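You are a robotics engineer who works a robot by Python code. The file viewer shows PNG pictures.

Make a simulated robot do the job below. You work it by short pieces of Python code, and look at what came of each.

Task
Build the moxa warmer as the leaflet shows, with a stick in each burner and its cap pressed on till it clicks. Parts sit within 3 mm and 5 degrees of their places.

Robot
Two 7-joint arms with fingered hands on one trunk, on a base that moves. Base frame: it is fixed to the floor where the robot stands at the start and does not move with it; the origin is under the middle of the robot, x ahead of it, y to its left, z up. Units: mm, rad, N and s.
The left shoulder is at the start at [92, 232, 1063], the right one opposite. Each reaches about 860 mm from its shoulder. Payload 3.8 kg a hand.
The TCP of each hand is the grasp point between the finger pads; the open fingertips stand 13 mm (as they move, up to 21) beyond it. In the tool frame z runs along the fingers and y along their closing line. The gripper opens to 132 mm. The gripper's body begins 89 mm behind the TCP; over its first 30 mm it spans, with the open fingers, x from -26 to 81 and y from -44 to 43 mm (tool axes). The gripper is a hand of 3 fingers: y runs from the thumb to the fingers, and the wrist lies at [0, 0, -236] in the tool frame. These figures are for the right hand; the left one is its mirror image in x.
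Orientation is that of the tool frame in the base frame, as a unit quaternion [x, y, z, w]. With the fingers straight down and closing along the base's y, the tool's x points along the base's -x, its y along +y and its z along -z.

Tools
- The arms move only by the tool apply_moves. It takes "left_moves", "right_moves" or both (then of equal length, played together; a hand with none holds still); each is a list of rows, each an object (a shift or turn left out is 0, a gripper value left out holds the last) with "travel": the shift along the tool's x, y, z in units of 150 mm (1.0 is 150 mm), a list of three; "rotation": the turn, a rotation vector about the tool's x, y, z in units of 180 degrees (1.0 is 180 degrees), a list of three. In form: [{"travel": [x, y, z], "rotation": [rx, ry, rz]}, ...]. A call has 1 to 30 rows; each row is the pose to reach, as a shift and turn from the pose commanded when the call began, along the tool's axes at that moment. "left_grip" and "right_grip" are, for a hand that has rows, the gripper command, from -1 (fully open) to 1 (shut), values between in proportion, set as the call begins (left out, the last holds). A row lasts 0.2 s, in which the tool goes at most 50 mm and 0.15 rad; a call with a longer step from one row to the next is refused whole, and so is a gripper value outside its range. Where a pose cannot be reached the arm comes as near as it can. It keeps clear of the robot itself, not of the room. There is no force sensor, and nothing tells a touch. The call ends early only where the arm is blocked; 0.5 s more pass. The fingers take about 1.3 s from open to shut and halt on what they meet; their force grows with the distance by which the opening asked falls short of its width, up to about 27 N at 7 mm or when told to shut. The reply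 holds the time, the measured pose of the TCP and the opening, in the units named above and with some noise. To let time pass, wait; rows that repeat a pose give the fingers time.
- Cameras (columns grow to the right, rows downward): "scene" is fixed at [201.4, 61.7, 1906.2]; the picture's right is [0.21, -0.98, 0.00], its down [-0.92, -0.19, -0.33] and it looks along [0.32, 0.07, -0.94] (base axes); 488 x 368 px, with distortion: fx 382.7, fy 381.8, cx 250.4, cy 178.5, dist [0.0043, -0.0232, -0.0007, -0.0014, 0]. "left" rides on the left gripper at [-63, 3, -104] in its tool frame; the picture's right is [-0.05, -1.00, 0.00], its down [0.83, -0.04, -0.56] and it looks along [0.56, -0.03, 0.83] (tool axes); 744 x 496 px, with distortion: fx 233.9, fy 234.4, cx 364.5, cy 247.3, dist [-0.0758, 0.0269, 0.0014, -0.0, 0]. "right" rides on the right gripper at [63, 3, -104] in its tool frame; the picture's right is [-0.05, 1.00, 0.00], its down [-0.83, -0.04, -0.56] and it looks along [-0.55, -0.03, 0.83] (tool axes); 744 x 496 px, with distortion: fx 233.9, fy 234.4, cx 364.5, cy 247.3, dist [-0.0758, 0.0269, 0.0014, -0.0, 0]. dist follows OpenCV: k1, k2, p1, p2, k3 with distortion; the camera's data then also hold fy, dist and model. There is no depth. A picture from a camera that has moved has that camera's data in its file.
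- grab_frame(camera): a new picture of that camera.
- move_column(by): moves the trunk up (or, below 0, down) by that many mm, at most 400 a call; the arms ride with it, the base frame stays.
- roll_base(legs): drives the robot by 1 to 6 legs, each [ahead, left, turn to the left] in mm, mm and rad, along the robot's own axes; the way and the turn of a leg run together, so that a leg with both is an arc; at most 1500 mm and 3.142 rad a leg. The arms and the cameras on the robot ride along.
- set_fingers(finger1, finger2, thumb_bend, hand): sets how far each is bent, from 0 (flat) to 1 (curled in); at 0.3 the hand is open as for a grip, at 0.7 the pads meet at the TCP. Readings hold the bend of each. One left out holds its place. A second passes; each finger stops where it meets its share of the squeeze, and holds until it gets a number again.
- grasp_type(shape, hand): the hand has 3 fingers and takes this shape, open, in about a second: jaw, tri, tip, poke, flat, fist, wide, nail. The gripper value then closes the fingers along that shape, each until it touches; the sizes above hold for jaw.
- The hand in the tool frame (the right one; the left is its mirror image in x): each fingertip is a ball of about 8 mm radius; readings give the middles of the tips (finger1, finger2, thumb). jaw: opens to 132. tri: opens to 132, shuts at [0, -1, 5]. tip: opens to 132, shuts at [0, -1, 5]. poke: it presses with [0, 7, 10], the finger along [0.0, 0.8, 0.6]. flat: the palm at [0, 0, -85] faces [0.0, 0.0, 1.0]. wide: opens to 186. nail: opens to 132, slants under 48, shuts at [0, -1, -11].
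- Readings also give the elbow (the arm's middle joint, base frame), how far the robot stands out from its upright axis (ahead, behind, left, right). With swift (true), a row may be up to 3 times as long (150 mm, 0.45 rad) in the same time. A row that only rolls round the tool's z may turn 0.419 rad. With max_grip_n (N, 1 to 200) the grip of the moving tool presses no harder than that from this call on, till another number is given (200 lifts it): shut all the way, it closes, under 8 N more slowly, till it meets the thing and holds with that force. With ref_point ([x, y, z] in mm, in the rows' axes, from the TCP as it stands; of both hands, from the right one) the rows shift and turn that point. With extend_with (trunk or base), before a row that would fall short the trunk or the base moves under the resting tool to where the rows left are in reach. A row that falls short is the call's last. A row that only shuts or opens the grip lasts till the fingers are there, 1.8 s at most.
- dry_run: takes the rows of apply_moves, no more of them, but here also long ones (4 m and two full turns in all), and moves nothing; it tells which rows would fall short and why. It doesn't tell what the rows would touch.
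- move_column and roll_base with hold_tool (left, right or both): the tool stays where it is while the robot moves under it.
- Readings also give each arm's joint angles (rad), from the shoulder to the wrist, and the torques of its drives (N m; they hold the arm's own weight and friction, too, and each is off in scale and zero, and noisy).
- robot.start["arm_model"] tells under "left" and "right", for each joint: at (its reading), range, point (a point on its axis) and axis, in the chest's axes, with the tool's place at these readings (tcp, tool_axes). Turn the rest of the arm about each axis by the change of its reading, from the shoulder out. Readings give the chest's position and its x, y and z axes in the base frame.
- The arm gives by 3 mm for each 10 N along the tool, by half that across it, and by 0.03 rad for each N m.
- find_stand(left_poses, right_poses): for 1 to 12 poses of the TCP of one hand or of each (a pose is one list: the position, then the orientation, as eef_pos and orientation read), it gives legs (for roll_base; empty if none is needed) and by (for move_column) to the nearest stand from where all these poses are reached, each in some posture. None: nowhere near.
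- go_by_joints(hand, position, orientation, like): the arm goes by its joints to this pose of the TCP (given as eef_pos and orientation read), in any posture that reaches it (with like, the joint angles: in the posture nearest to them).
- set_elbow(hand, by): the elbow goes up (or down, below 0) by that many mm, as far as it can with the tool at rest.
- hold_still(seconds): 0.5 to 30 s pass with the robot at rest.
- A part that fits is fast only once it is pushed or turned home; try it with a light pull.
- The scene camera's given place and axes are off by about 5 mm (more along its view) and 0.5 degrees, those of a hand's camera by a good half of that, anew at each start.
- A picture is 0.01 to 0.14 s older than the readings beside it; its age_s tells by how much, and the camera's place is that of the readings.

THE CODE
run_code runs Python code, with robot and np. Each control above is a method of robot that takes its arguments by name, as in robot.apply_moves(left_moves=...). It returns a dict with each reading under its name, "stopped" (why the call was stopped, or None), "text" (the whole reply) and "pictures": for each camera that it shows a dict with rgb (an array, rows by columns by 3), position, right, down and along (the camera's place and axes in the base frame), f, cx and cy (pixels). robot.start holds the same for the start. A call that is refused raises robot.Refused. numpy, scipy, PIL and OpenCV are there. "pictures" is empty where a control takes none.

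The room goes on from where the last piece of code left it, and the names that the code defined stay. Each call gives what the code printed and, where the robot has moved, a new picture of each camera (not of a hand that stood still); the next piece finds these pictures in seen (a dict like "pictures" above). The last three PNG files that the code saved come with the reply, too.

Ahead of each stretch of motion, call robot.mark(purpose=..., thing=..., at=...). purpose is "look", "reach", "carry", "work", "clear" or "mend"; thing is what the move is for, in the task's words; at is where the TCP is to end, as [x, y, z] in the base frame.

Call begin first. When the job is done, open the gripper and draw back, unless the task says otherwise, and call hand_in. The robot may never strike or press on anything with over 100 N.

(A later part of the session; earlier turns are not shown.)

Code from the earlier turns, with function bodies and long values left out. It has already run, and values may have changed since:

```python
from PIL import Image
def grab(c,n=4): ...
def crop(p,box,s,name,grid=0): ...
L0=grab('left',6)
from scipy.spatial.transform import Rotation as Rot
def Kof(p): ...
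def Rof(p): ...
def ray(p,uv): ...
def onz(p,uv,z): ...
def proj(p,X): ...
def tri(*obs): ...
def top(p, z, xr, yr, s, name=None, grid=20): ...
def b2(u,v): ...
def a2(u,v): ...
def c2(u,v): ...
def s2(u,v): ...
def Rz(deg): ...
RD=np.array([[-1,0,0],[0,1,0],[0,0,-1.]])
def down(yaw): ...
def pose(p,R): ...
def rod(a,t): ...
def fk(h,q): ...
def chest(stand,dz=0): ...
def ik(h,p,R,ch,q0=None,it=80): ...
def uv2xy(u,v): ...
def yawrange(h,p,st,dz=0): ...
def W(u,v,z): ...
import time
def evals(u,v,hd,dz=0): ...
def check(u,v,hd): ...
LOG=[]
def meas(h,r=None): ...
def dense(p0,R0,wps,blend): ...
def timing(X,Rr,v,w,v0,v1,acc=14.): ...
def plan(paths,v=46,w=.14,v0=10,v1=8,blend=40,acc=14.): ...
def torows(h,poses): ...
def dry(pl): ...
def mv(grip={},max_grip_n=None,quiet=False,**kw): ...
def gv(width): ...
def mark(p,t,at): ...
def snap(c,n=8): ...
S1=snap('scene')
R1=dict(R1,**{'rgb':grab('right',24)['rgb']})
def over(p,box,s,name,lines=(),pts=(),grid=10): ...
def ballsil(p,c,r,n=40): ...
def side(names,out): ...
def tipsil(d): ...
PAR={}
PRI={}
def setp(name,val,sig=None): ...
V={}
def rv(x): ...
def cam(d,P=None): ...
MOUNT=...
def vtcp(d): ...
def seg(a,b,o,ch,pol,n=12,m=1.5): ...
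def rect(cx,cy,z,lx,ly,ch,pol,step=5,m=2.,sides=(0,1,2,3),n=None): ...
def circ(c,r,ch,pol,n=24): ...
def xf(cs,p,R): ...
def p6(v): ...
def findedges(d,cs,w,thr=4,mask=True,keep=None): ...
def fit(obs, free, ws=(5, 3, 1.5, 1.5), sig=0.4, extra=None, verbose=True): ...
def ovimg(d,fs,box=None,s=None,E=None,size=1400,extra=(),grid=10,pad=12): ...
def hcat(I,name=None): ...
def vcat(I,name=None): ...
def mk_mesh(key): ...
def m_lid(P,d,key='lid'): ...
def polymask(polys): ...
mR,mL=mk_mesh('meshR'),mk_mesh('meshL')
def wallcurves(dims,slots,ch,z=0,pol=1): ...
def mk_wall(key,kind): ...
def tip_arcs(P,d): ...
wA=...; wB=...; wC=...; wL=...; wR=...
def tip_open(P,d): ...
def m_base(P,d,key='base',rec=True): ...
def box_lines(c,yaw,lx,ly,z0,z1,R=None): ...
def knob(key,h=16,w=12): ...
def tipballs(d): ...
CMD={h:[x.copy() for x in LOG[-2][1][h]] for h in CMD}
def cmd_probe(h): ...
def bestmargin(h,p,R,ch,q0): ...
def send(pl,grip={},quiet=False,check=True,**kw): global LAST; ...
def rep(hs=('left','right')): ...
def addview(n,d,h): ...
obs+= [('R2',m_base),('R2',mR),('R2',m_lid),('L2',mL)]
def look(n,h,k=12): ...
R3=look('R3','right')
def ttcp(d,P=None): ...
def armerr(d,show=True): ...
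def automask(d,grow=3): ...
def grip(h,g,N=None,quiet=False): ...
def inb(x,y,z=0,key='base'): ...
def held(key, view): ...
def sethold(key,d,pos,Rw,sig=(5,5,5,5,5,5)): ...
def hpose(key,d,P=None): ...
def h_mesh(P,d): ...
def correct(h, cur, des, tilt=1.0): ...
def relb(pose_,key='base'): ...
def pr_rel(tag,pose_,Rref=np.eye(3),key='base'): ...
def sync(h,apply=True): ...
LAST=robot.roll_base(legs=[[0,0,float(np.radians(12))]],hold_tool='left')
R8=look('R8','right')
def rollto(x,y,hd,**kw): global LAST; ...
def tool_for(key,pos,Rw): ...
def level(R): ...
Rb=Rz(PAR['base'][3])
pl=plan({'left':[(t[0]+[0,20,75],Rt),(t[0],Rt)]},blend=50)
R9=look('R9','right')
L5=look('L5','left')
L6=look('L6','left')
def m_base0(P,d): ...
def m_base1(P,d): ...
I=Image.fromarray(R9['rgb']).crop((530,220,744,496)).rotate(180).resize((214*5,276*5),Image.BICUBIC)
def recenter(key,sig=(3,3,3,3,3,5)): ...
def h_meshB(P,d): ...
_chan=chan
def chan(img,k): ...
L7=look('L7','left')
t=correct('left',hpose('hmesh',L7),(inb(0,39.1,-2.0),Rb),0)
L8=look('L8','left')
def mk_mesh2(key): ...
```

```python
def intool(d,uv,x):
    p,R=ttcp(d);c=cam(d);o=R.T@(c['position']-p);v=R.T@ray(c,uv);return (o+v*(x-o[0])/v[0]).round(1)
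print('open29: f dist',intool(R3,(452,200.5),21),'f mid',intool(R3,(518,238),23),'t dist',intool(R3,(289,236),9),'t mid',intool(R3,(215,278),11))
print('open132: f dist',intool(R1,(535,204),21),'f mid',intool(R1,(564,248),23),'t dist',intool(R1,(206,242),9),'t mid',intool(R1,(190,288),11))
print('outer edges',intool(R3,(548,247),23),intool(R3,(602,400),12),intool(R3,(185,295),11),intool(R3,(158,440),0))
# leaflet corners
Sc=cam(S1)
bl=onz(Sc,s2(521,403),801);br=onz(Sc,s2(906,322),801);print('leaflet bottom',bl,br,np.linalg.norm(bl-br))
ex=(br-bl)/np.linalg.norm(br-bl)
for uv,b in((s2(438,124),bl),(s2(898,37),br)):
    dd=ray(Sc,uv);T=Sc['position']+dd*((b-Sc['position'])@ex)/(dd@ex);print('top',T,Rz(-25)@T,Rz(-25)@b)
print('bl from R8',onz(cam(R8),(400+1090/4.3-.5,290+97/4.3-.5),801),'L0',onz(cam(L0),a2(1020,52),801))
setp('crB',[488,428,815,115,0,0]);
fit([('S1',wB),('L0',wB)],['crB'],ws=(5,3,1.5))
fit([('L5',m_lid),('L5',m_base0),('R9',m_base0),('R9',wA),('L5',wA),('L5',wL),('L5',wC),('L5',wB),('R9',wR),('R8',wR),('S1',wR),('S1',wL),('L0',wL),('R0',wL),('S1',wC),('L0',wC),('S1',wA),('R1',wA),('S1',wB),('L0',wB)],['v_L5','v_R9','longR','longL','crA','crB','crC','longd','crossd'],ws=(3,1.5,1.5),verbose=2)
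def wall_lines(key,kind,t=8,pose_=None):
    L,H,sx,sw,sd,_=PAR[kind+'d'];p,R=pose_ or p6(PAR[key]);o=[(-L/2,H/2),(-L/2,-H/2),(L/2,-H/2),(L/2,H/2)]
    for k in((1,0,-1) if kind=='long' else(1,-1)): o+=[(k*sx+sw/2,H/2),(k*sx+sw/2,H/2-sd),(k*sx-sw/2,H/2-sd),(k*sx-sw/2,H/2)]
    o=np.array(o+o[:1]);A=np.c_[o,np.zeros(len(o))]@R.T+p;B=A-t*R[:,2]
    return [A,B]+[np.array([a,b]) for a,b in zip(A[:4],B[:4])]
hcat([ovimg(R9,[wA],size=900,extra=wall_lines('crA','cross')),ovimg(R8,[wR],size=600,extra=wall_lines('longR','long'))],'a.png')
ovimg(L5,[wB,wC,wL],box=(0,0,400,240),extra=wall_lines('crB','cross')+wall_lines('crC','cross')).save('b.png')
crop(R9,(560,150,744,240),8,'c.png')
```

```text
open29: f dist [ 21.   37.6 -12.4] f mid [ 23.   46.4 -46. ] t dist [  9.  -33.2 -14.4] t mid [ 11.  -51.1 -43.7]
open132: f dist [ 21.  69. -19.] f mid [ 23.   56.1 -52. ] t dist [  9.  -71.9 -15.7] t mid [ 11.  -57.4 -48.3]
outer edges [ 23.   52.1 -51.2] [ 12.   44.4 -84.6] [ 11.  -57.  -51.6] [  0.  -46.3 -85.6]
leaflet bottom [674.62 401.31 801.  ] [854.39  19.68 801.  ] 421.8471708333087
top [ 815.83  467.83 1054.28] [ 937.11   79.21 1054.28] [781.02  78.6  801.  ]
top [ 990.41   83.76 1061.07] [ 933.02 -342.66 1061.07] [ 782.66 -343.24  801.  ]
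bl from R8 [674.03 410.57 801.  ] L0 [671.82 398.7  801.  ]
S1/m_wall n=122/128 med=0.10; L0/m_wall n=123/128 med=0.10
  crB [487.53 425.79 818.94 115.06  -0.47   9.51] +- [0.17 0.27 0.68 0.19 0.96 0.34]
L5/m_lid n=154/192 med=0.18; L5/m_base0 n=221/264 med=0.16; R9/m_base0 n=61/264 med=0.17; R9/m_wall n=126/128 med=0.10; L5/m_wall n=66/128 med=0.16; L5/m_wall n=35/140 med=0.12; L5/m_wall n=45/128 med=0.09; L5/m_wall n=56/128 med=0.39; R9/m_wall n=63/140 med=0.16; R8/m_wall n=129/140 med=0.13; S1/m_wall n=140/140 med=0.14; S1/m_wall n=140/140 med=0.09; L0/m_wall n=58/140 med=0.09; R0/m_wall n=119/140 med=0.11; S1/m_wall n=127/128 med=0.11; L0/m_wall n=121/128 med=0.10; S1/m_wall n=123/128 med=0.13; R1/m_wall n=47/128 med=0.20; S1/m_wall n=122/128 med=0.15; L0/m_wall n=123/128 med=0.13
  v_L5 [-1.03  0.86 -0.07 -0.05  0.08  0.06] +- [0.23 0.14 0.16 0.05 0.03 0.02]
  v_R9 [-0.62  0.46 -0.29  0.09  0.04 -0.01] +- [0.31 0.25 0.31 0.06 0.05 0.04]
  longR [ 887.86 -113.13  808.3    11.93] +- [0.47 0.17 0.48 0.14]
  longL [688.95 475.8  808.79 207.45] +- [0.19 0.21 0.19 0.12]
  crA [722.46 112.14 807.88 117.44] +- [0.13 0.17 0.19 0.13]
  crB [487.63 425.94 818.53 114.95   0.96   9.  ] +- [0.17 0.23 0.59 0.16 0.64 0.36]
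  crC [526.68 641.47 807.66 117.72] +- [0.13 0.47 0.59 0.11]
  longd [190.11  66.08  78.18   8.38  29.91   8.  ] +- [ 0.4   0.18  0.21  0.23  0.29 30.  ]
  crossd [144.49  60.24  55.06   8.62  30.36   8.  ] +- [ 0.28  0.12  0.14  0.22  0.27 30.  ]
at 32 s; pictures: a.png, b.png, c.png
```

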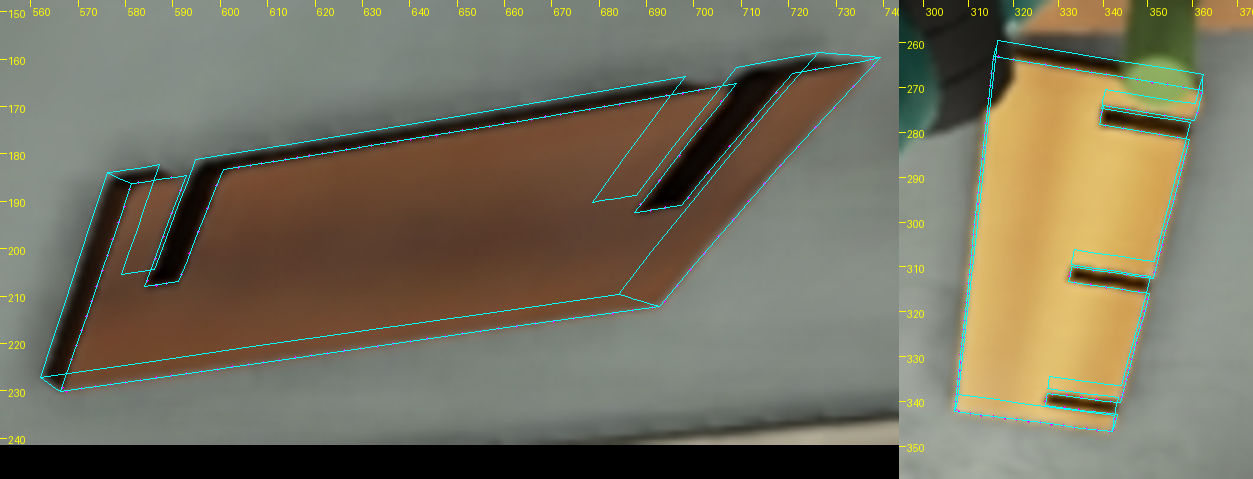

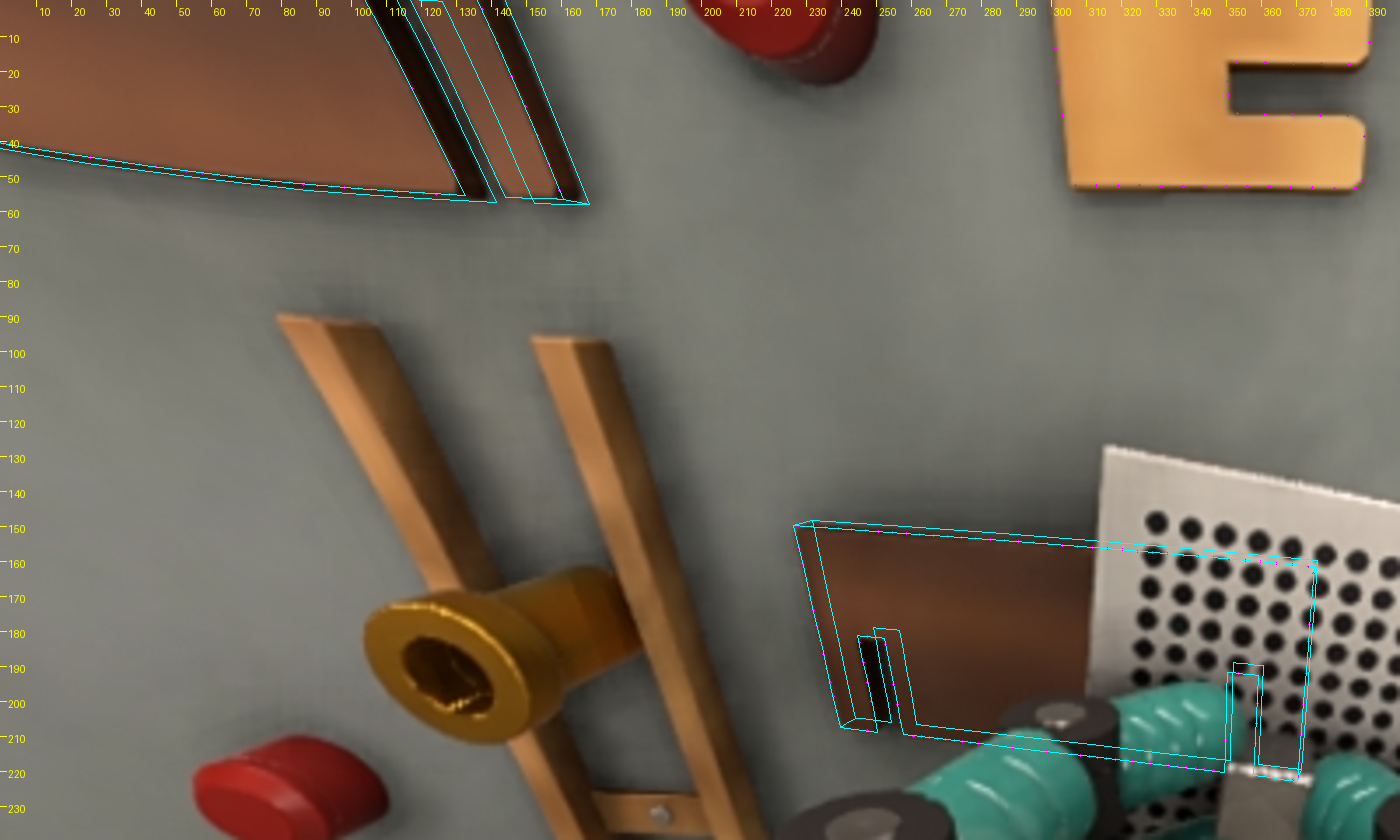

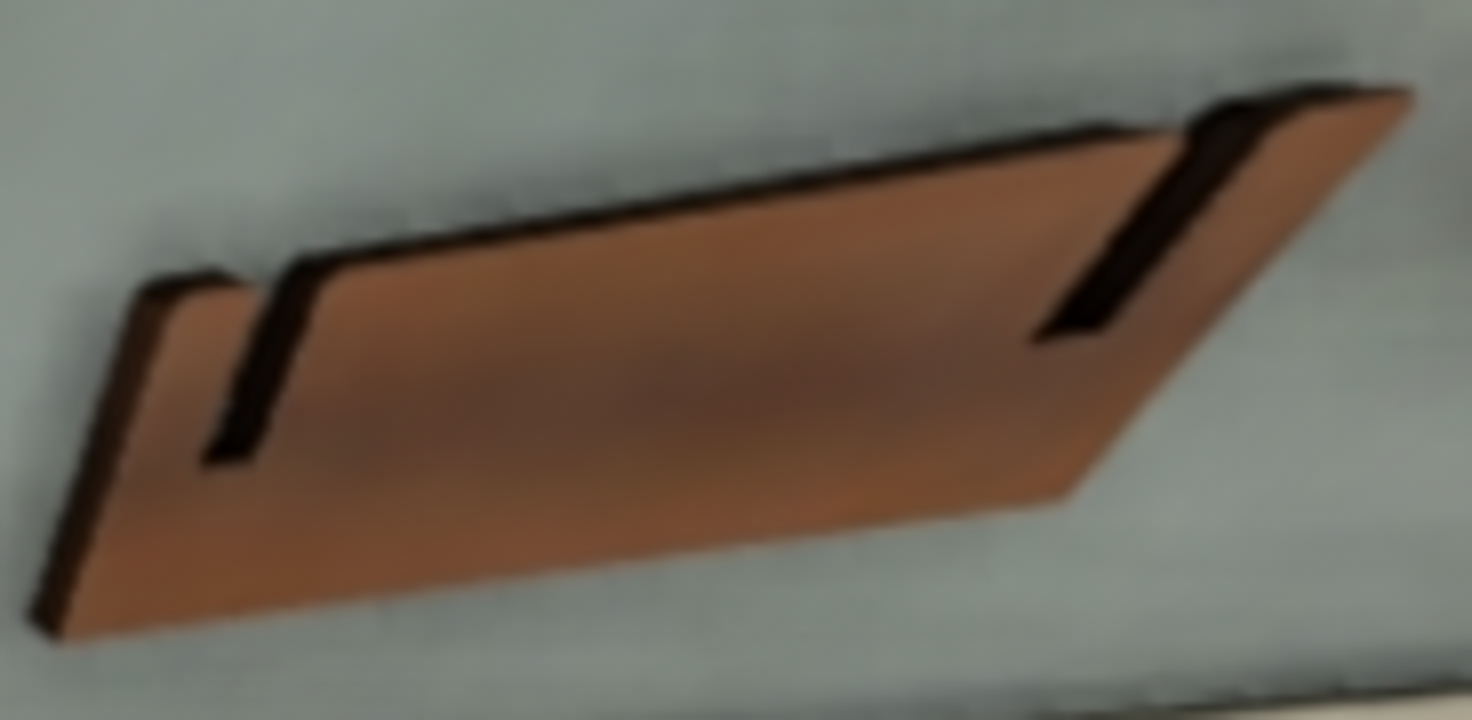

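```python
def Rx(d): return Rot.from_euler('x',d,degrees=True).as_matrix()
def Ry(d): return Rot.from_euler('y',d,degrees=True).as_matrix()
def chnow(): return (np.array(LAST['chest position']),np.array(LAST['chest axes']).T)
ch=chnow();qL=np.array(LAST['left_joint angles']);qR=np.array(LAST['right_joint angles'])
for C in((600,-10,925),(640,60,925)):
 for psi in(15,30):
  for be in(15,35):
    C=np.array(C,float);o=[]
    for nm,h,R,q in(('R1','right',Rz(psi)@Rx(90-be)@RD,qR),('L2','left',Rz(psi)@Rx(-be)@RD,qL),('L1','left',Rz(psi)@Rx(be-90)@RD,qL),('R2','right',Rz(psi)@Rx(be)@RD,qR)):
        qq,e,mg,el=ik(h,C,R,ch,q,60);o.append('%s e%.0f m%.2f elz%.0f q7 %.1f'%(nm,e,mg,el[2],qq[6]))
    print(C,psi,be,' | '.join(o))
for h,x,yw in(('left',-55,-90),('left',-55,90),('right',55,90),('right',55,-90),('left',55,-90),('right',-55,90)):
    qq,e,mg,el=ik(h,inb(x,0,45),down(29+yw),ch,qL if h=='left' else qR,80);print(h,x,yw,'%.1f %.2f'%(e,mg),qq,el.round())
```

```text
[600. -10. 925.] 15 15 R1 e0 m0.59 elz842 q7 -0.9 | L2 e0 m0.67 elz1140 q7 0.2 | L1 e0 m0.28 elz1007 q7 0.2 | R2 e0 m0.51 elz1118 q7 -0.4
[600. -10. 925.] 15 35 R1 e0 m0.53 elz931 q7 -0.7 | L2 e0 m0.45 elz1094 q7 0.2 | L1 e0 m0.31 elz1060 q7 0.2 | R2 e0 m0.50 elz1023 q7 -0.5
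[600. -10. 925.] 30 15 R1 e0 m0.46 elz867 q7 -1.1 | L2 e0 m0.64 elz1146 q7 0.5 | L1 e0 m0.14 elz770 q7 0.0 | R2 e0 m0.56 elz1123 q7 -0.7
[600. -10. 925.] 30 35 R1 e0 m0.53 elz947 q7 -1.0 | L2 e0 m0.36 elz1109 q7 0.6 | L1 e0 m0.17 elz1013 q7 0.7 | R2 e0 m0.57 elz1038 q7 -0.8
[640.  60. 925.] 15 15 R1 e0 m0.72 elz851 q7 -0.9 | L2 e0 m0.67 elz1137 q7 -0.0 | L1 e0 m0.43 elz994 q7 -0.8 | R2 e0 m0.58 elz1119 q7 -0.4
[640.  60. 925.] 15 35 R1 e0 m0.70 elz931 q7 -0.7 | L2 e0 m0.53 elz1092 q7 -0.1 | L1 e0 m0.43 elz1063 q7 -0.3 | R2 e0 m0.64 elz1024 q7 -0.5
[640.  60. 925.] 30 15 R1 e0 m0.50 elz881 q7 -1.1 | L2 e0 m0.66 elz1141 q7 0.3 | L1 e0 m0.23 elz920 q7 0.2 | R2 e0 m0.55 elz1124 q7 -0.7
[640.  60. 925.] 30 35 R1 e0 m0.55 elz957 q7 -1.0 | L2 e0 m0.41 elz1104 q7 0.3 | L1 e0 m0.25 elz1072 q7 0.5 | R2 e0 m0.57 elz1042 q7 -0.9
left -55 -90 0.0 0.59 [ 2.36  0.2  -1.44  1.53 -1.33  1.42 -0.92] [ 526.  159. 1132.]
left -55 90 0.0 0.57 [ 2.39  0.21 -1.47  1.53 -1.3   1.39  2.22] [ 524.  158. 1141.]
right 55 90 0.0 0.42 [ 2.12  1.21 -1.45  2.1   1.75 -1.44 -2.21] [ 538. -373. 1128.]
right 55 -90 0.0 0.42 [ 2.14  1.21 -1.48  2.1   1.76 -1.42  0.92] [ 537. -372. 1132.]
left 55 -90 0.0 0.59 [ 2.33  0.34 -1.51  1.4  -1.3   1.42 -1.2 ] [ 538.  205. 1132.]
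right -55 90 0.0 0.03 [ 1.67  1.35 -0.89  2.48  1.73 -1.66 -2.02] [ 499. -435. 1062.]
at 32 s; pictures: none, as the robot has not moved
```

```python
PAR['longd'][:]=[190,66,78,8.5,30,8];PAR['crossd'][:]=[144.3,60.1,55,8.6,30.2,8]
TZ=800.3
def wpt(key,x,y=0,z=0):
    p,R=p6(PAR[key]);return p+R@np.array([x,y,z],float)
BE=40;PSI=12;HC=np.array([620.,10,930])
RL2=Rz(PSI)@Rx(-BE)@RD;RR1=Rz(PSI)@Rx(90-BE)@RD;ax=Rz(PSI)[:,0]
g=wpt('longR',-39);g[2]=842
stby=HC+24*ax-RL2[:,2]*85
mark('reach','long wall',g)
pl=plan({'right':[(g+[-5,-10,50],down(PAR['longR'][3])),(g,)],'left':[(CMD['left'][0]+[0,0,70],),(stby,RL2)]},blend=45)
send(pl,{'right':gv(86),'left':gv(36)})
R10=look('R10','right');automask(R10)
fit([('R10',wR),('R9',wR),('R8',wR),('S1',wR)],['v_R10','longR'],ws=(3,1.5),verbose=2);armerr(R10)
ovimg(R10,[wR],box=(200,60,560,340),extra=wall_lines('longR','long')+tipballs(R10)).save('a.png')
```

```text
right pos [ 849.2 -122.6  841.1] dp [-0.5  -1.41 -0.9 ] drot [0.1  0.13 0.  ] w 85.0 tips [[11.5, 50.7, 5.7], [-11.8, 51.2, 5.5], [-0.3, -52.4, 5.0]] q [ 1.97  0.79 -1.2   0.85  1.53 -1.64 -1.19] tau [17.45, 5.37, 4.36, 0.47, 0.04, 0.06, 0.1]
left pos [632.1  70.4 996.5] dp [-0.02  1.97  1.39] drot [-0.18 -0.39 -0.26] w 36.9 tips [[-11.5, 26.1, 5.1], [11.9, 26.3, 4.7], [-1.1, -27.6, 3.9]] q [ 1.95  1.17 -0.97  1.96 -1.22  1.13 -0.19] tau [13.84, 3.52, 6.78, -1.28, 0.2, -0.49, 0.04]
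R10 cam-tcp [ 851.71 -122.81  841.62] -cmd [ 2.01 -1.62 -0.38] [ 0.18  0.1  -0.06]
R10/m_wall n=139/140 med=0.11; R9/m_wall n=64/140 med=0.17; R8/m_wall n=129/140 med=0.16; S1/m_wall n=140/140 med=0.14
  v_R10 [-0.66  1.16 -0.18  0.06  0.09  0.01] +- [0.32 0.24 0.32 0.06 0.07 0.07]
  longR [ 888.05 -113.17  808.23   11.99] +- [0.28 0.14 0.28 0.08]
R10 true [ 850.91 -121.48  841.39] err [ 1.21 -0.29 -0.61] [ 0.25  0.17 -0.02]
at 34 s; pictures: scene, right, left, a.png
```

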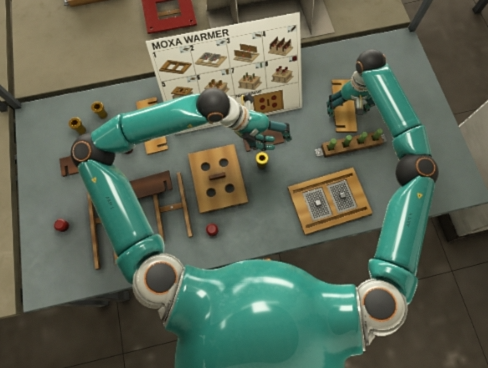

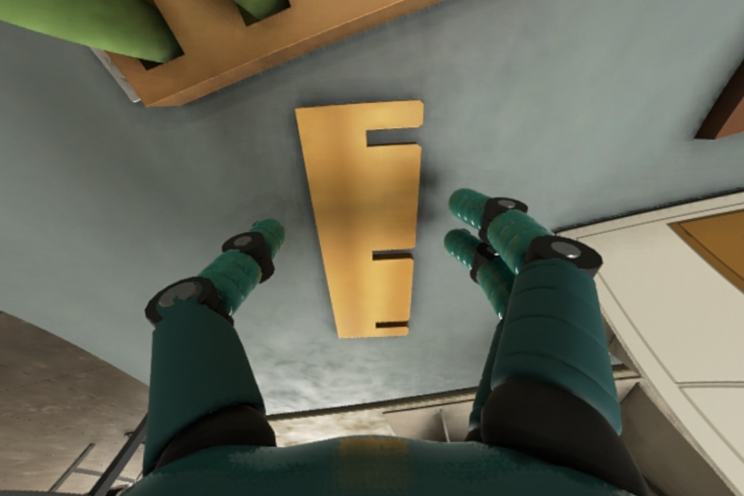

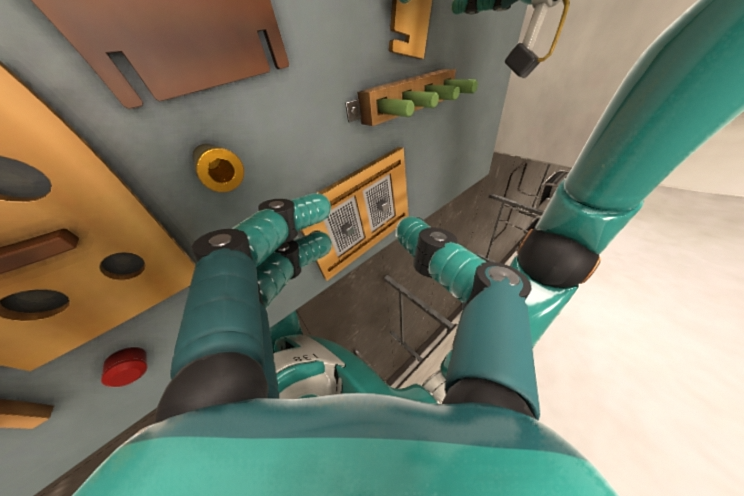

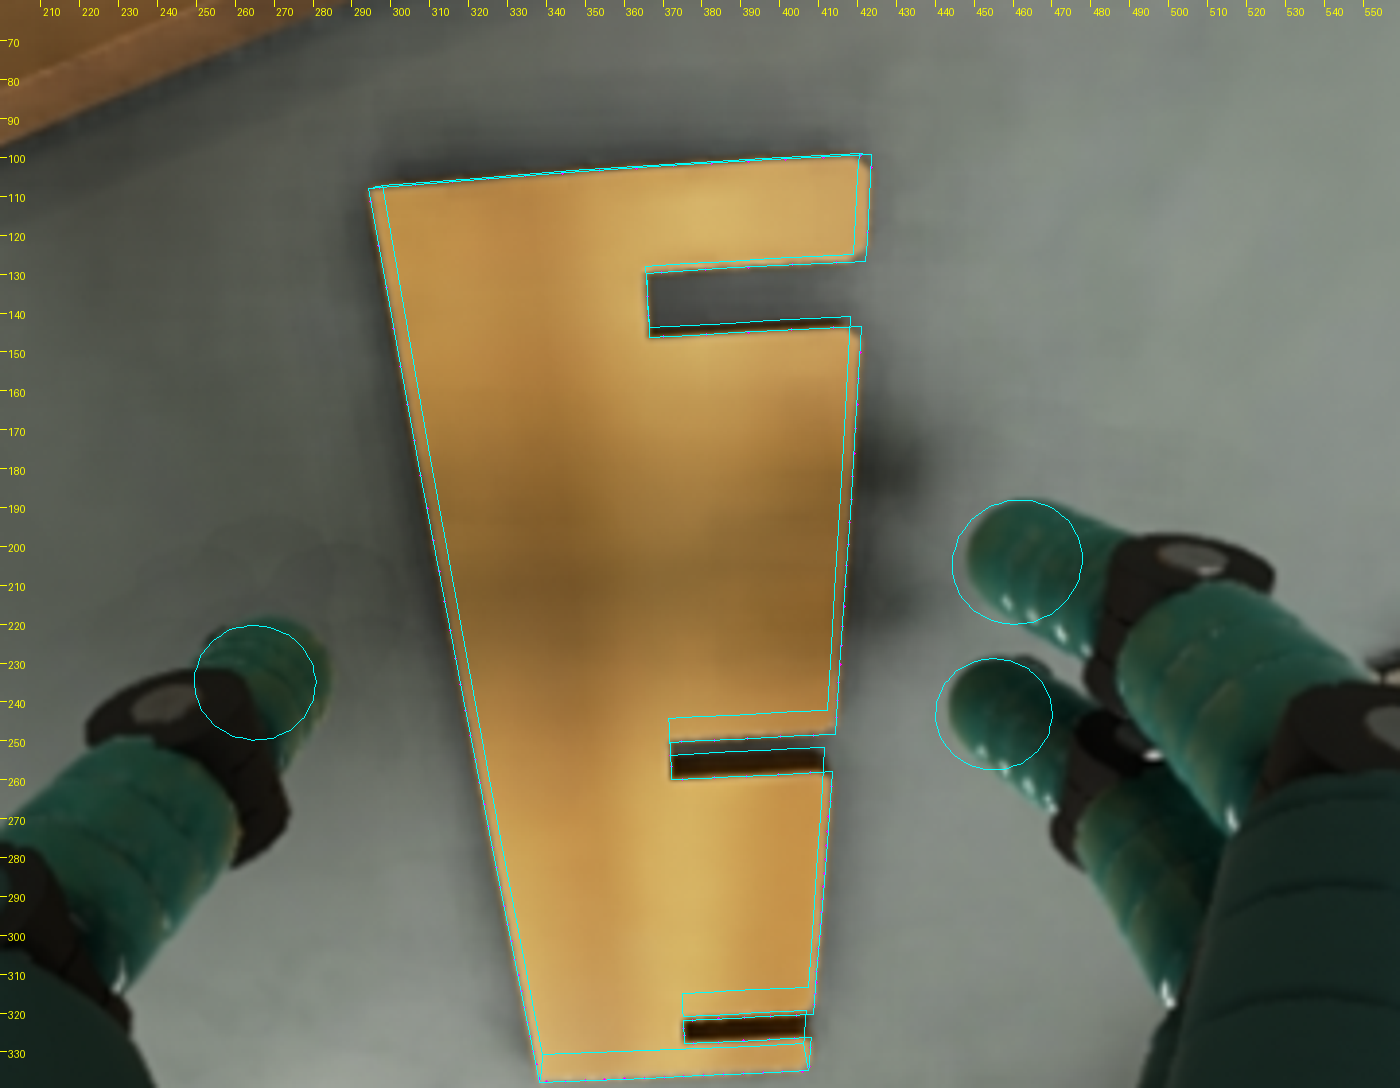

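```python
L9=look('L9','left');automask(L9)
e,r=armerr(R10)
g=wpt('longR',-39,0.6);g[2]=TZ+8+5.3-1.2;g=g-e
Rg=rv(-r*[.7,.7,1])@down(PAR['longR'][3])
mv(right=[(g,Rg)],v=16,v1=3)
grip('right',1,14)
R11=look('R11','right');automask(R11)
mark('carry','long wall',g+[0,0,25])
mv(right=[(g+[0,0,25],)],v=9,v0=4,v1=8)
R12=look('R12','right');automask(R12)
def mk_held(key,kind,ch=None,z=0):
    def h_wall(P,d):
        return xf(wallcurves(P[kind+'d'],(-1,0,1) if kind=='long' else(-1,1),ch or('R' if kind=='long' else 'r'),z=z),*hpose(key,d,P))
    return h_wall
sethold('h1',R11,*p6(PAR['longR']));hW=mk_held('h1','long');print(PAR['h1'])
fit([('R12',hW)],['h1'],ws=(4,2,1.5))
ovimg(R12,[hW],box=(200,60,560,370),extra=wall_lines(None,'long',pose_=hpose('h1',R12))+tipballs(R12)).save('a.png')
```

```text
L9 cam-tcp [632.81  69.68 997.35] -cmd [0.7  1.25 2.23] [ 0.01 -0.13 -0.13]
R10 true [ 850.91 -121.48  841.39] err [ 1.21 -0.29 -0.61] [ 0.25  0.17 -0.02]
right pos [ 848.8 -121.   814.4] dp [ 0.24 -0.6   1.39] drot [0.06 0.11 0.05] w 84.6 tips [[11.7, 51.2, 4.9], [-11.8, 51.2, 5.5], [-0.3, -52.4, 5.0]] q [ 1.93  0.78 -1.2   0.88  1.51 -1.6  -1.18] tau [16.18, 4.61, 3.46, -0.01, -0.12, 0.12, 0.12]
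right pos [ 849.  -121.   814.4] dp [ 0.44 -0.6   1.39] drot [-0.05  0.1   0.05] w 60.3 tips [[11.9, 38.3, 5.1], [-12.3, 38.3, 5.6], [0.3, -40.2, 4.0]] q [ 1.93  0.78 -1.2   0.88  1.51 -1.6  -1.18] tau [15.9, 4.88, 3.25, 0.12, 0.01, -0.09, 0.1]
R11 cam-tcp [ 849.47 -121.45  815.2 ] -cmd [ 0.91 -1.05  2.18] [ 0.06  0.01 -0.04]
right pos [ 849.1 -120.9  838.8] dp [ 0.54 -0.5   0.79] drot [-0.16  0.08 -0.07] w 28.4 tips [[11.7, 16.2, 2.6], [-11.8, 15.8, 2.1], [-0.1, -13.8, -0.1]] q [ 1.96  0.79 -1.19  0.87  1.51 -1.64 -1.18] tau [17.42, 4.69, 4.27, 0.04, 0.01, 0.0, 0.05]
R12 cam-tcp [ 850.13 -122.2   837.78] -cmd [ 1.57 -1.8  -0.23] [-0.16  0.1  -0.08]
[-39.44   0.11   7.02   0.     0.     0.  ]
R12/h_wall n=6/140 med=0.02
  h1 [-40.41   0.4    7.34   0.19   0.99  -0.8 ] +- [1.29 1.93 4.1  4.91 2.02 1.59]
at 39 s; pictures: scene, right, a.png
```

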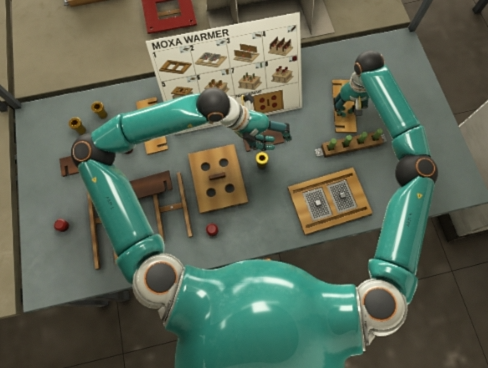

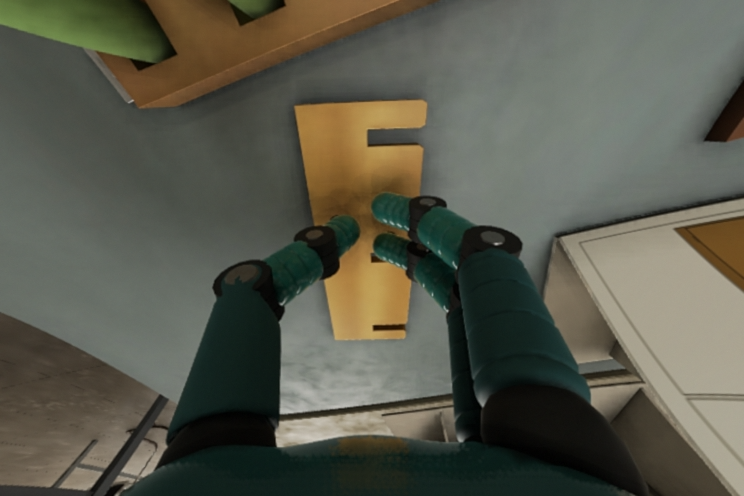

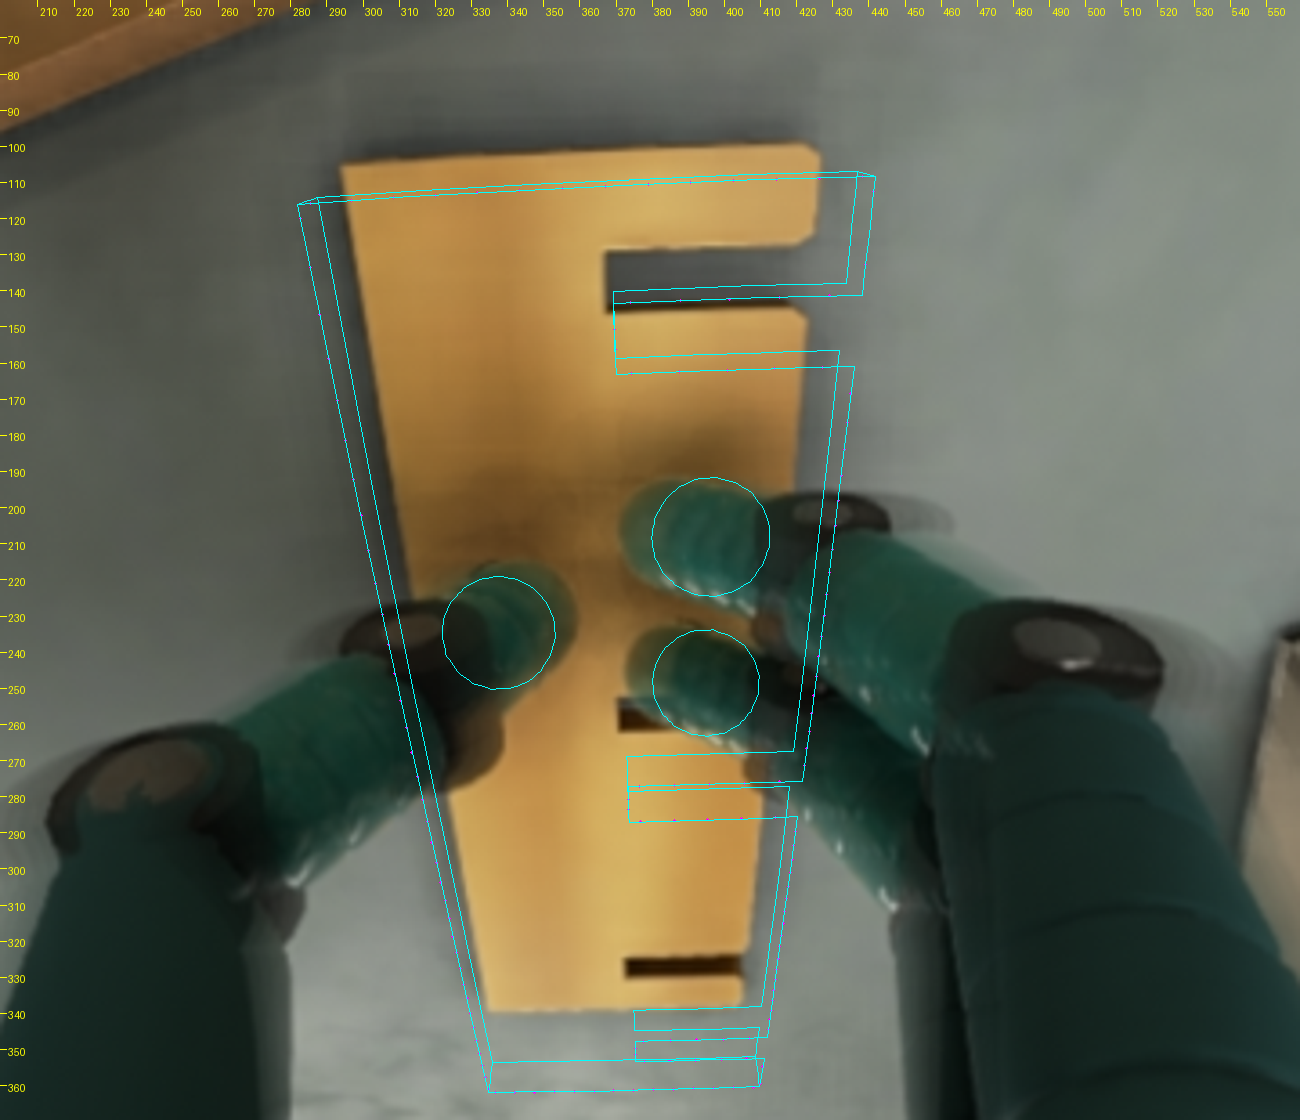

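```python
setp('tmpw',np.r_[PAR['longR'],0,0],[3,3,.5,3,1,1]);wT=mk_wall('tmpw','long')
setp('v_R11',np.zeros(6),[1]*3+[.15]*3)
fit([('R11',wT)],['tmpw','v_R11'],ws=(4,2,1.5),verbose=2);armerr(R11)
p,R=ttcp(R11);print([p+R@t for t in np.array(R11['tips'])])
ovimg(R11,[wT],box=(230,160,510,310),extra=wall_lines('tmpw','long')+tipballs(R11)).save('a.png')
crop(R11,(230,160,510,310),5,'b.png')
L10=look('L10','left');crop(L10,(380,0,580,90),7,'c.png')
for r,_ in LOG[-4:]:print(r['time'],r['right_bend'],r['right_fingertips'],r['right_joint torques'])
```

```text
R11/m_wall n=131/140 med=0.10
  tmpw [ 887.95 -114.07  808.46   11.89   -0.24   -0.07] +- [0.98 1.01 0.45 0.16 0.4  0.18]
  v_R11 [ 0.01  0.1  -0.93  0.04  0.01  0.  ] +- [0.95 0.95 0.5  0.14 0.15 0.15]
R11 true [ 849.41 -121.34  814.23] err [ 0.85 -0.94  1.22] [ 0.06  0.05 -0.03]
[array([829.83, -86.35, 809.04]), array([853.51, -81.33, 808.56]), array([ 857.46, -160.73,  810.32])]
L10 cam-tcp [633.01  69.83 997.06] -cmd [0.89 1.39 1.94] [ 0.06 -0.03 -0.1 ]
34.2 [0.44, 0.44, 0.45] [[11.5, 50.7, 5.7], [-11.8, 51.2, 5.5], [-0.3, -52.4, 5.0]] [17.45, 5.37, 4.36, 0.47, 0.04, 0.06, 0.1]
35.4 [0.44, 0.44, 0.45] [[11.7, 51.2, 4.9], [-11.8, 51.2, 5.5], [-0.3, -52.4, 5.0]] [16.18, 4.61, 3.46, -0.01, -0.12, 0.12, 0.12]
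37.3 [0.52, 0.52, 0.51] [[11.9, 38.3, 5.1], [-12.3, 38.3, 5.6], [0.3, -40.2, 4.0]] [15.9, 4.88, 3.25, 0.12, 0.01, -0.09, 0.1]
38.4 [0.65, 0.66, 0.63] [[11.7, 16.2, 2.6], [-11.8, 15.8, 2.1], [-0.1, -13.8, -0.1]] [17.42, 4.69, 4.27, 0.04, 0.01, 0.0, 0.05]
at 39 s; pictures: a.png, b.png, c.png
```

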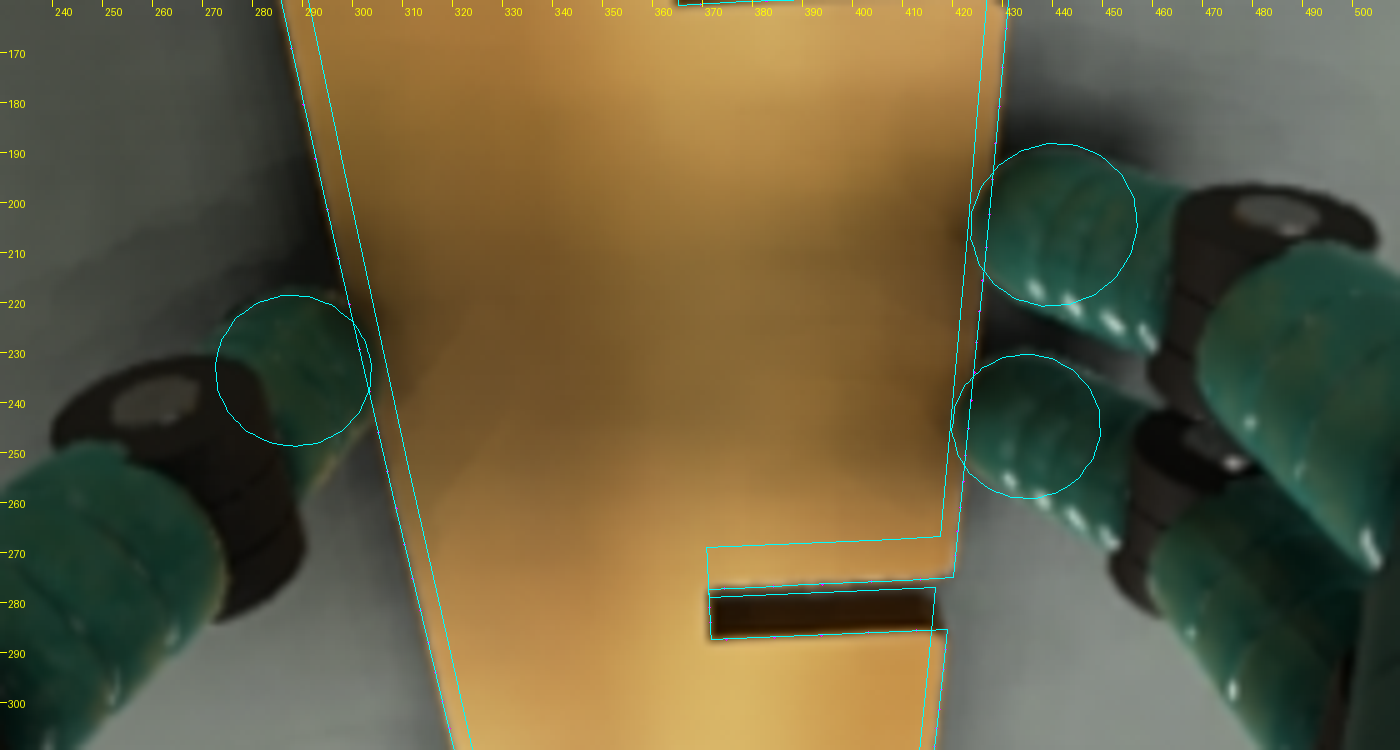

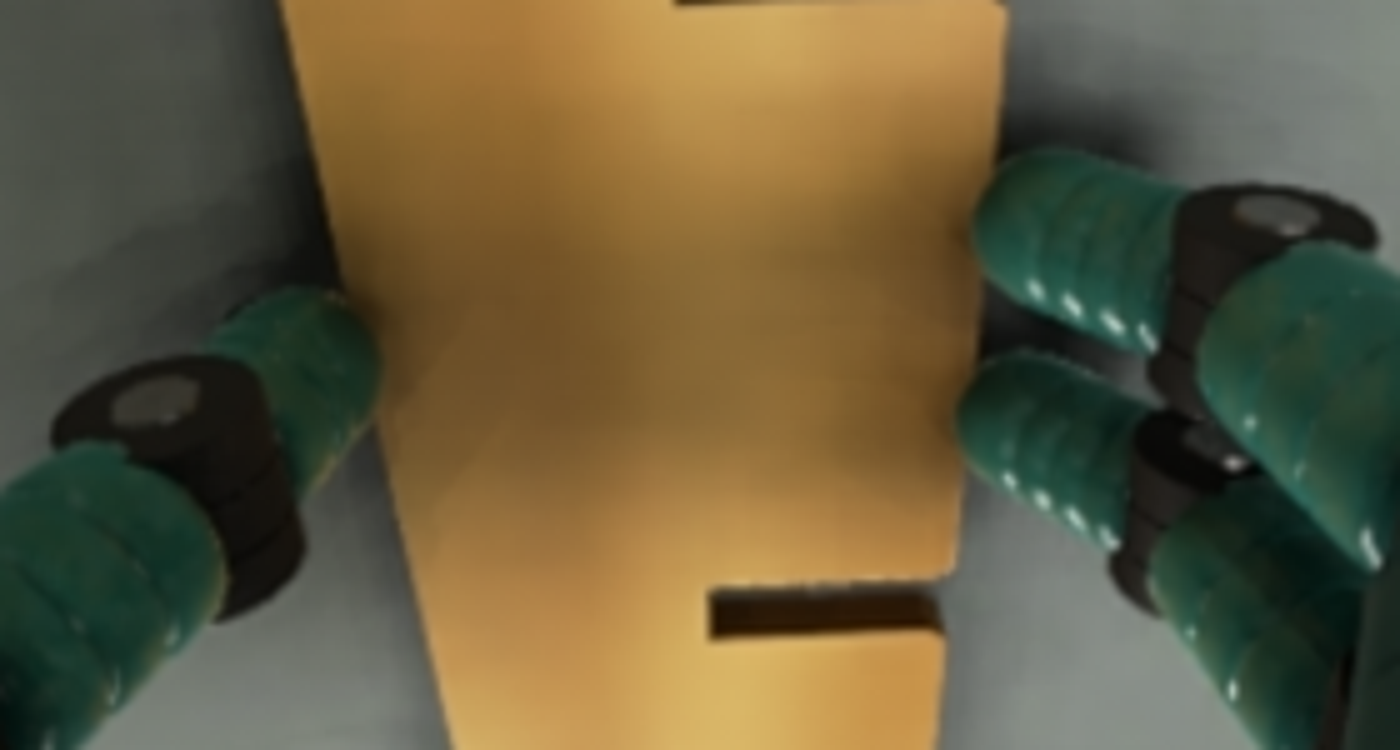

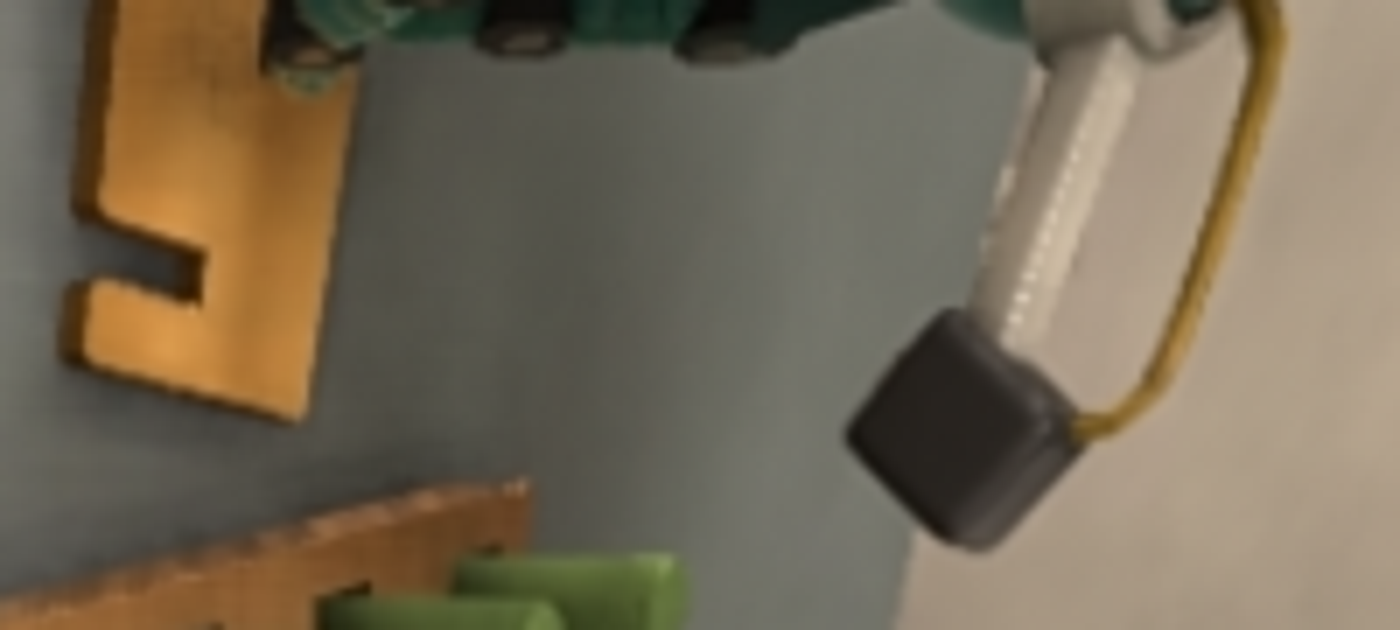

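```python
def tip_arcs(P,d):
    p,R=vtcp(d);c=cam(d,P);cs=[];Rc=Rof(c)
    if d['name'] in V: p,R=ttcp(d,P)
    for j,t in enumerate(d['tips']):
        C=p+R@np.array(t);dv=C-c['position'];D=np.linalg.norm(dv);dv/=D;r=P['rtip'][int(j==2)]
        a=Rc[:,0]-dv*(Rc[:,0]@dv);a/=np.linalg.norm(a);b=np.cross(a,dv)
        a=a*(-np.sign((t[1])*(R[:,1]@a)))
        th=np.radians(np.linspace(0,100,12))[:,None];O=np.cos(th)*a+np.sin(th)*b
        cs.append(dict(X=C-dv*r*r/D+r*O,T=-np.sin(th)*a+np.cos(th)*b,O=O,ch='t',pol=1,nomask=True))
    return cs
setp('rtip',[7.8,8.6],.4)
# given mounts: mean over all views of camera pose against reading
for h in('left','right'):
    A=np.array([d['tcp'][1].T@(d['position']-d['tcp'][0]) for d in V.values() if d['h']==h]);B=Rot.from_matrix(np.array([d['tcp'][1].T@Rof(d) for d in V.values() if d['h']==h]))
    print(h,len(A),A.mean(0),A.std(0),np.degrees(B.mean().as_rotvec()),'old',MOUNT[h][0]);MOUNT[h]=(A.mean(0),B.mean().as_matrix())
for n in('R0','R1'):pass
obs=[o for o in obs if o[1].__name__!='m_wall' or o[0]!='zz']
obs2=[('R1',tip_open),('L1',tip_open),('R0',m_base),('R1',m_base),('L0',m_base),('S1',m_base),('R0',mR),('R1',mR),('R2',mR),('R3',mR),('L1',mL),('L2',mL),('L3',mL),('S1',mL),('L0',m_lid),('S1',m_lid),('L1',m_lid),('R1',m_lid),('R0',m_lid),('R2',m_lid),('R8',m_lid),('L5',m_lid),('L9',m_lid),('L4',m_lid),
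  ('R2',m_base),('R3',m_base),('R5',m_base0),('R6',m_base0),('R7',m_base0),('R8',m_base0),('R9',m_base0),('L4',m_base0),('L5',m_base0),('L6',m_base0),('L7',m_base0),('L8',m_base0),('L9',m_base0),
  ('S1',wR),('R8',wR),('R9',wR),('R10',wR),('S1',wL),('L0',wL),('R0',wL),('L5',wL),('S1',wC),('L0',wC),('L5',wC),('S1',wA),('R1',wA),('R9',wA),('L5',wA),('L9',wA)]
free2=['cam_right','cam_left','cam_scene','rtip','tipo','base','based','meshR','meshL','meshd','lid','lidd','longR','longL','longd','crA','crC','crossd']+['v_'+n for n in dict.fromkeys(o[0] for o in obs2)]
t0=time.time();fit(obs2,free2,ws=(2,1.5));print(time.time()-t0)
print(np.array([PAR[k] for k in free2 if k.startswith('v_')]).std(0))
ch=chnow()
for x in(0,-24):
    print(x,bestmargin('right',np.r_[wpt('longR',x)[:2],813],down(12),ch,np.array(LAST['right_joint angles'])))
dry(plan({'right':[(np.r_[wpt('longR',0)[:2],830],down(12)),(np.r_[wpt('longR',0)[:2],811],)]}))
```

```text
left 11 [ -62.27    4.05 -104.59] [0.83 1.06 0.46] [-25.94  27.28 -90.01] old [ -62.3    3.8 -104.4]
right 13 [  62.7     3.56 -104.17] [0.79 0.9  0.79] [-25.89 -27.33  89.99] old [  63.1    3.6 -103.9]
R1/tip_open n=33/36 med=0.15; L1/tip_open n=36/36 med=0.15; R0/m_base n=359/360 med=0.13; R1/m_base n=319/360 med=0.10; L0/m_base n=352/360 med=0.10; S1/m_base n=303/360 med=0.10; R0/m_mesh n=68/68 med=0.06; R1/m_mesh n=68/68 med=0.09; R2/m_mesh n=54/68 med=0.10; R3/m_mesh n=45/68 med=0.15; L1/m_mesh n=68/68 med=0.07; L2/m_mesh n=45/68 med=0.14; L3/m_mesh n=46/68 med=0.09; S1/m_mesh n=68/68 med=0.08; L0/m_lid n=192/192 med=0.08; S1/m_lid n=192/192 med=0.29; L1/m_lid n=47/192 med=0.15; R1/m_lid n=115/192 med=0.11; R0/m_lid n=51/192 med=0.06; R2/m_lid n=48/192 med=0.15; R8/m_lid n=146/192 med=0.10; L5/m_lid n=154/192 med=0.10; L9/m_lid n=97/192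 med=0.22; L4/m_lid n=89/192 med=0.13; R2/m_base n=248/360 med=0.11; R3/m_base n=192/360 med=0.09; R5/m_base0 n=190/264 med=0.09; R6/m_base0 n=201/264 med=0.10; R7/m_base0 n=205/264 med=0.09; R8/m_base0 n=202/264 med=0.09; R9/m_base0 n=61/264 med=0.11; L4/m_base0 n=52/264 med=0.10; L5/m_base0 n=221/264 med=0.14; L6/m_base0 n=187/264 med=0.13; L7/m_base0 n=195/264 med=0.13; L8/m_base0 n=207/264 med=0.12; L9/m_base0 n=203/264 med=0.09; S1/m_wall n=140/140 med=0.09; R8/m_wall n=129/140 med=0.13; R9/m_wall n=64/140 med=0.14; R10/m_wall n=139/140 med=0.10; S1/m_wall n=140/140 med=0.09; L0/m_wall n=57/140 med=0.09; R0/m_wall n=118/140 med=0.11; L5/m_wall n=35/140 med=0.14; S1/m_wall n=127/128 med=0.13; L0/m_wall n=120/128 med=0.07; L5/m_wall n=45/128 med=0.09; S1/m_wall n=123/128 med=0.15; R1/m_wall n=47/128 med=0.21; R9/m_wall n=126/128 med=0.12; L5/m_wall n=67/128 med=0.13; L9/m_wall n=85/128 med=0.06
  cam_right [ 0.07  0.95  2.63 -0.22 -0.04  0.43] +- [0.29 0.27 0.45 0.04 0.04 0.04]
  cam_left [ 1.49  1.77 -5.69 -0.03 -0.1   0.03] +- [0.28 0.27 0.43 0.05 0.04 0.04]
  cam_scene [ 2.24 -2.11  6.59 -0.12  0.34  0.04] +- [2.04 2.51 0.82 0.12 0.1  0.04]
  rtip [7.46 8.48] +- [0.23 0.26]
  tipo [ 11.64  74.13   4.85 -75.15   3.98] +- [0.11 0.26 0.28 0.26 0.28]
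  base [ 558.81 -110.93  811.96   29.04] +- [0.21 0.28 0.48 0.04]
  based [150.19 210.45  55.07   8.86 191.39  39.12  90.97  63.22] +- [0.12 0.17 0.05 0.03 0.2  0.06 0.15 0.12]
  meshR [ 632.88 -258.54  803.32   24.56] +- [0.34 0.33 0.59 0.16]
  meshL [209.98 585.83 802.93  27.11] +- [0.42 0.42 0.78 0.18]
  meshd [89.64 61.43] +- [0.25 0.17]
  lid [558.01 229.38 816.82  25.16] +- [0.23 0.29 0.48 0.05]
  lidd [190.13 144.18  41.98  28.04  28.45] +- [0.19 0.15 0.08 0.07 0.1 ]
  longR [ 888.29 -114.09  807.65   11.85] +- [0.46 0.36 0.67 0.09]
  longL [690.13 475.27 808.4  207.35] +- [0.4  0.45 0.64 0.13]
  longd [190.22  66.11  78.19   8.41  30.08   8.  ] +- [ 0.44  0.15  0.2   0.16  0.2  30.  ]
  crA [723.01 111.54 807.5  117.28] +- [0.25 0.31 0.5  0.1 ]
  crC [528.04 640.94 807.64 117.64] +- [0.41 0.68 0.9  0.12]
  crossd [144.28  60.04  55.07   8.61  30.26   8.  ] +- [ 0.22  0.14  0.11  0.19  0.19 30.  ]
16.913588047027588
[0.39 0.42 0.31 0.03 0.04 0.03]
0 (np.float64(-29239333325341.94), array([ 2.07,  0.48, -1.63,  0.19,  1.89, -1.53, -1.54]), array([ 590., -159., 1051.]), False)
-24 (np.float64(0.65), array([ 2.18,  0.72, -1.92,  0.72,  2.12, -1.36, -1.32]), array([ 590., -227., 1097.]), True)
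3 rows: right hand would fall short: row 3 (row 3: the arm is stretched; short by 15.0 mm and 0.0 rad; the last pose is in reach with the trunk moved by -50.0 mm; with extend_with the robot looks for a place from which the rows are in reach)
right fingertips at the last pose, as now bent (base frame): [[874.0, -106.0, 805.0], [898.0, -101.0, 805.0], [890.0, -125.0, 807.0]]
at 39 s; pictures: scene
```

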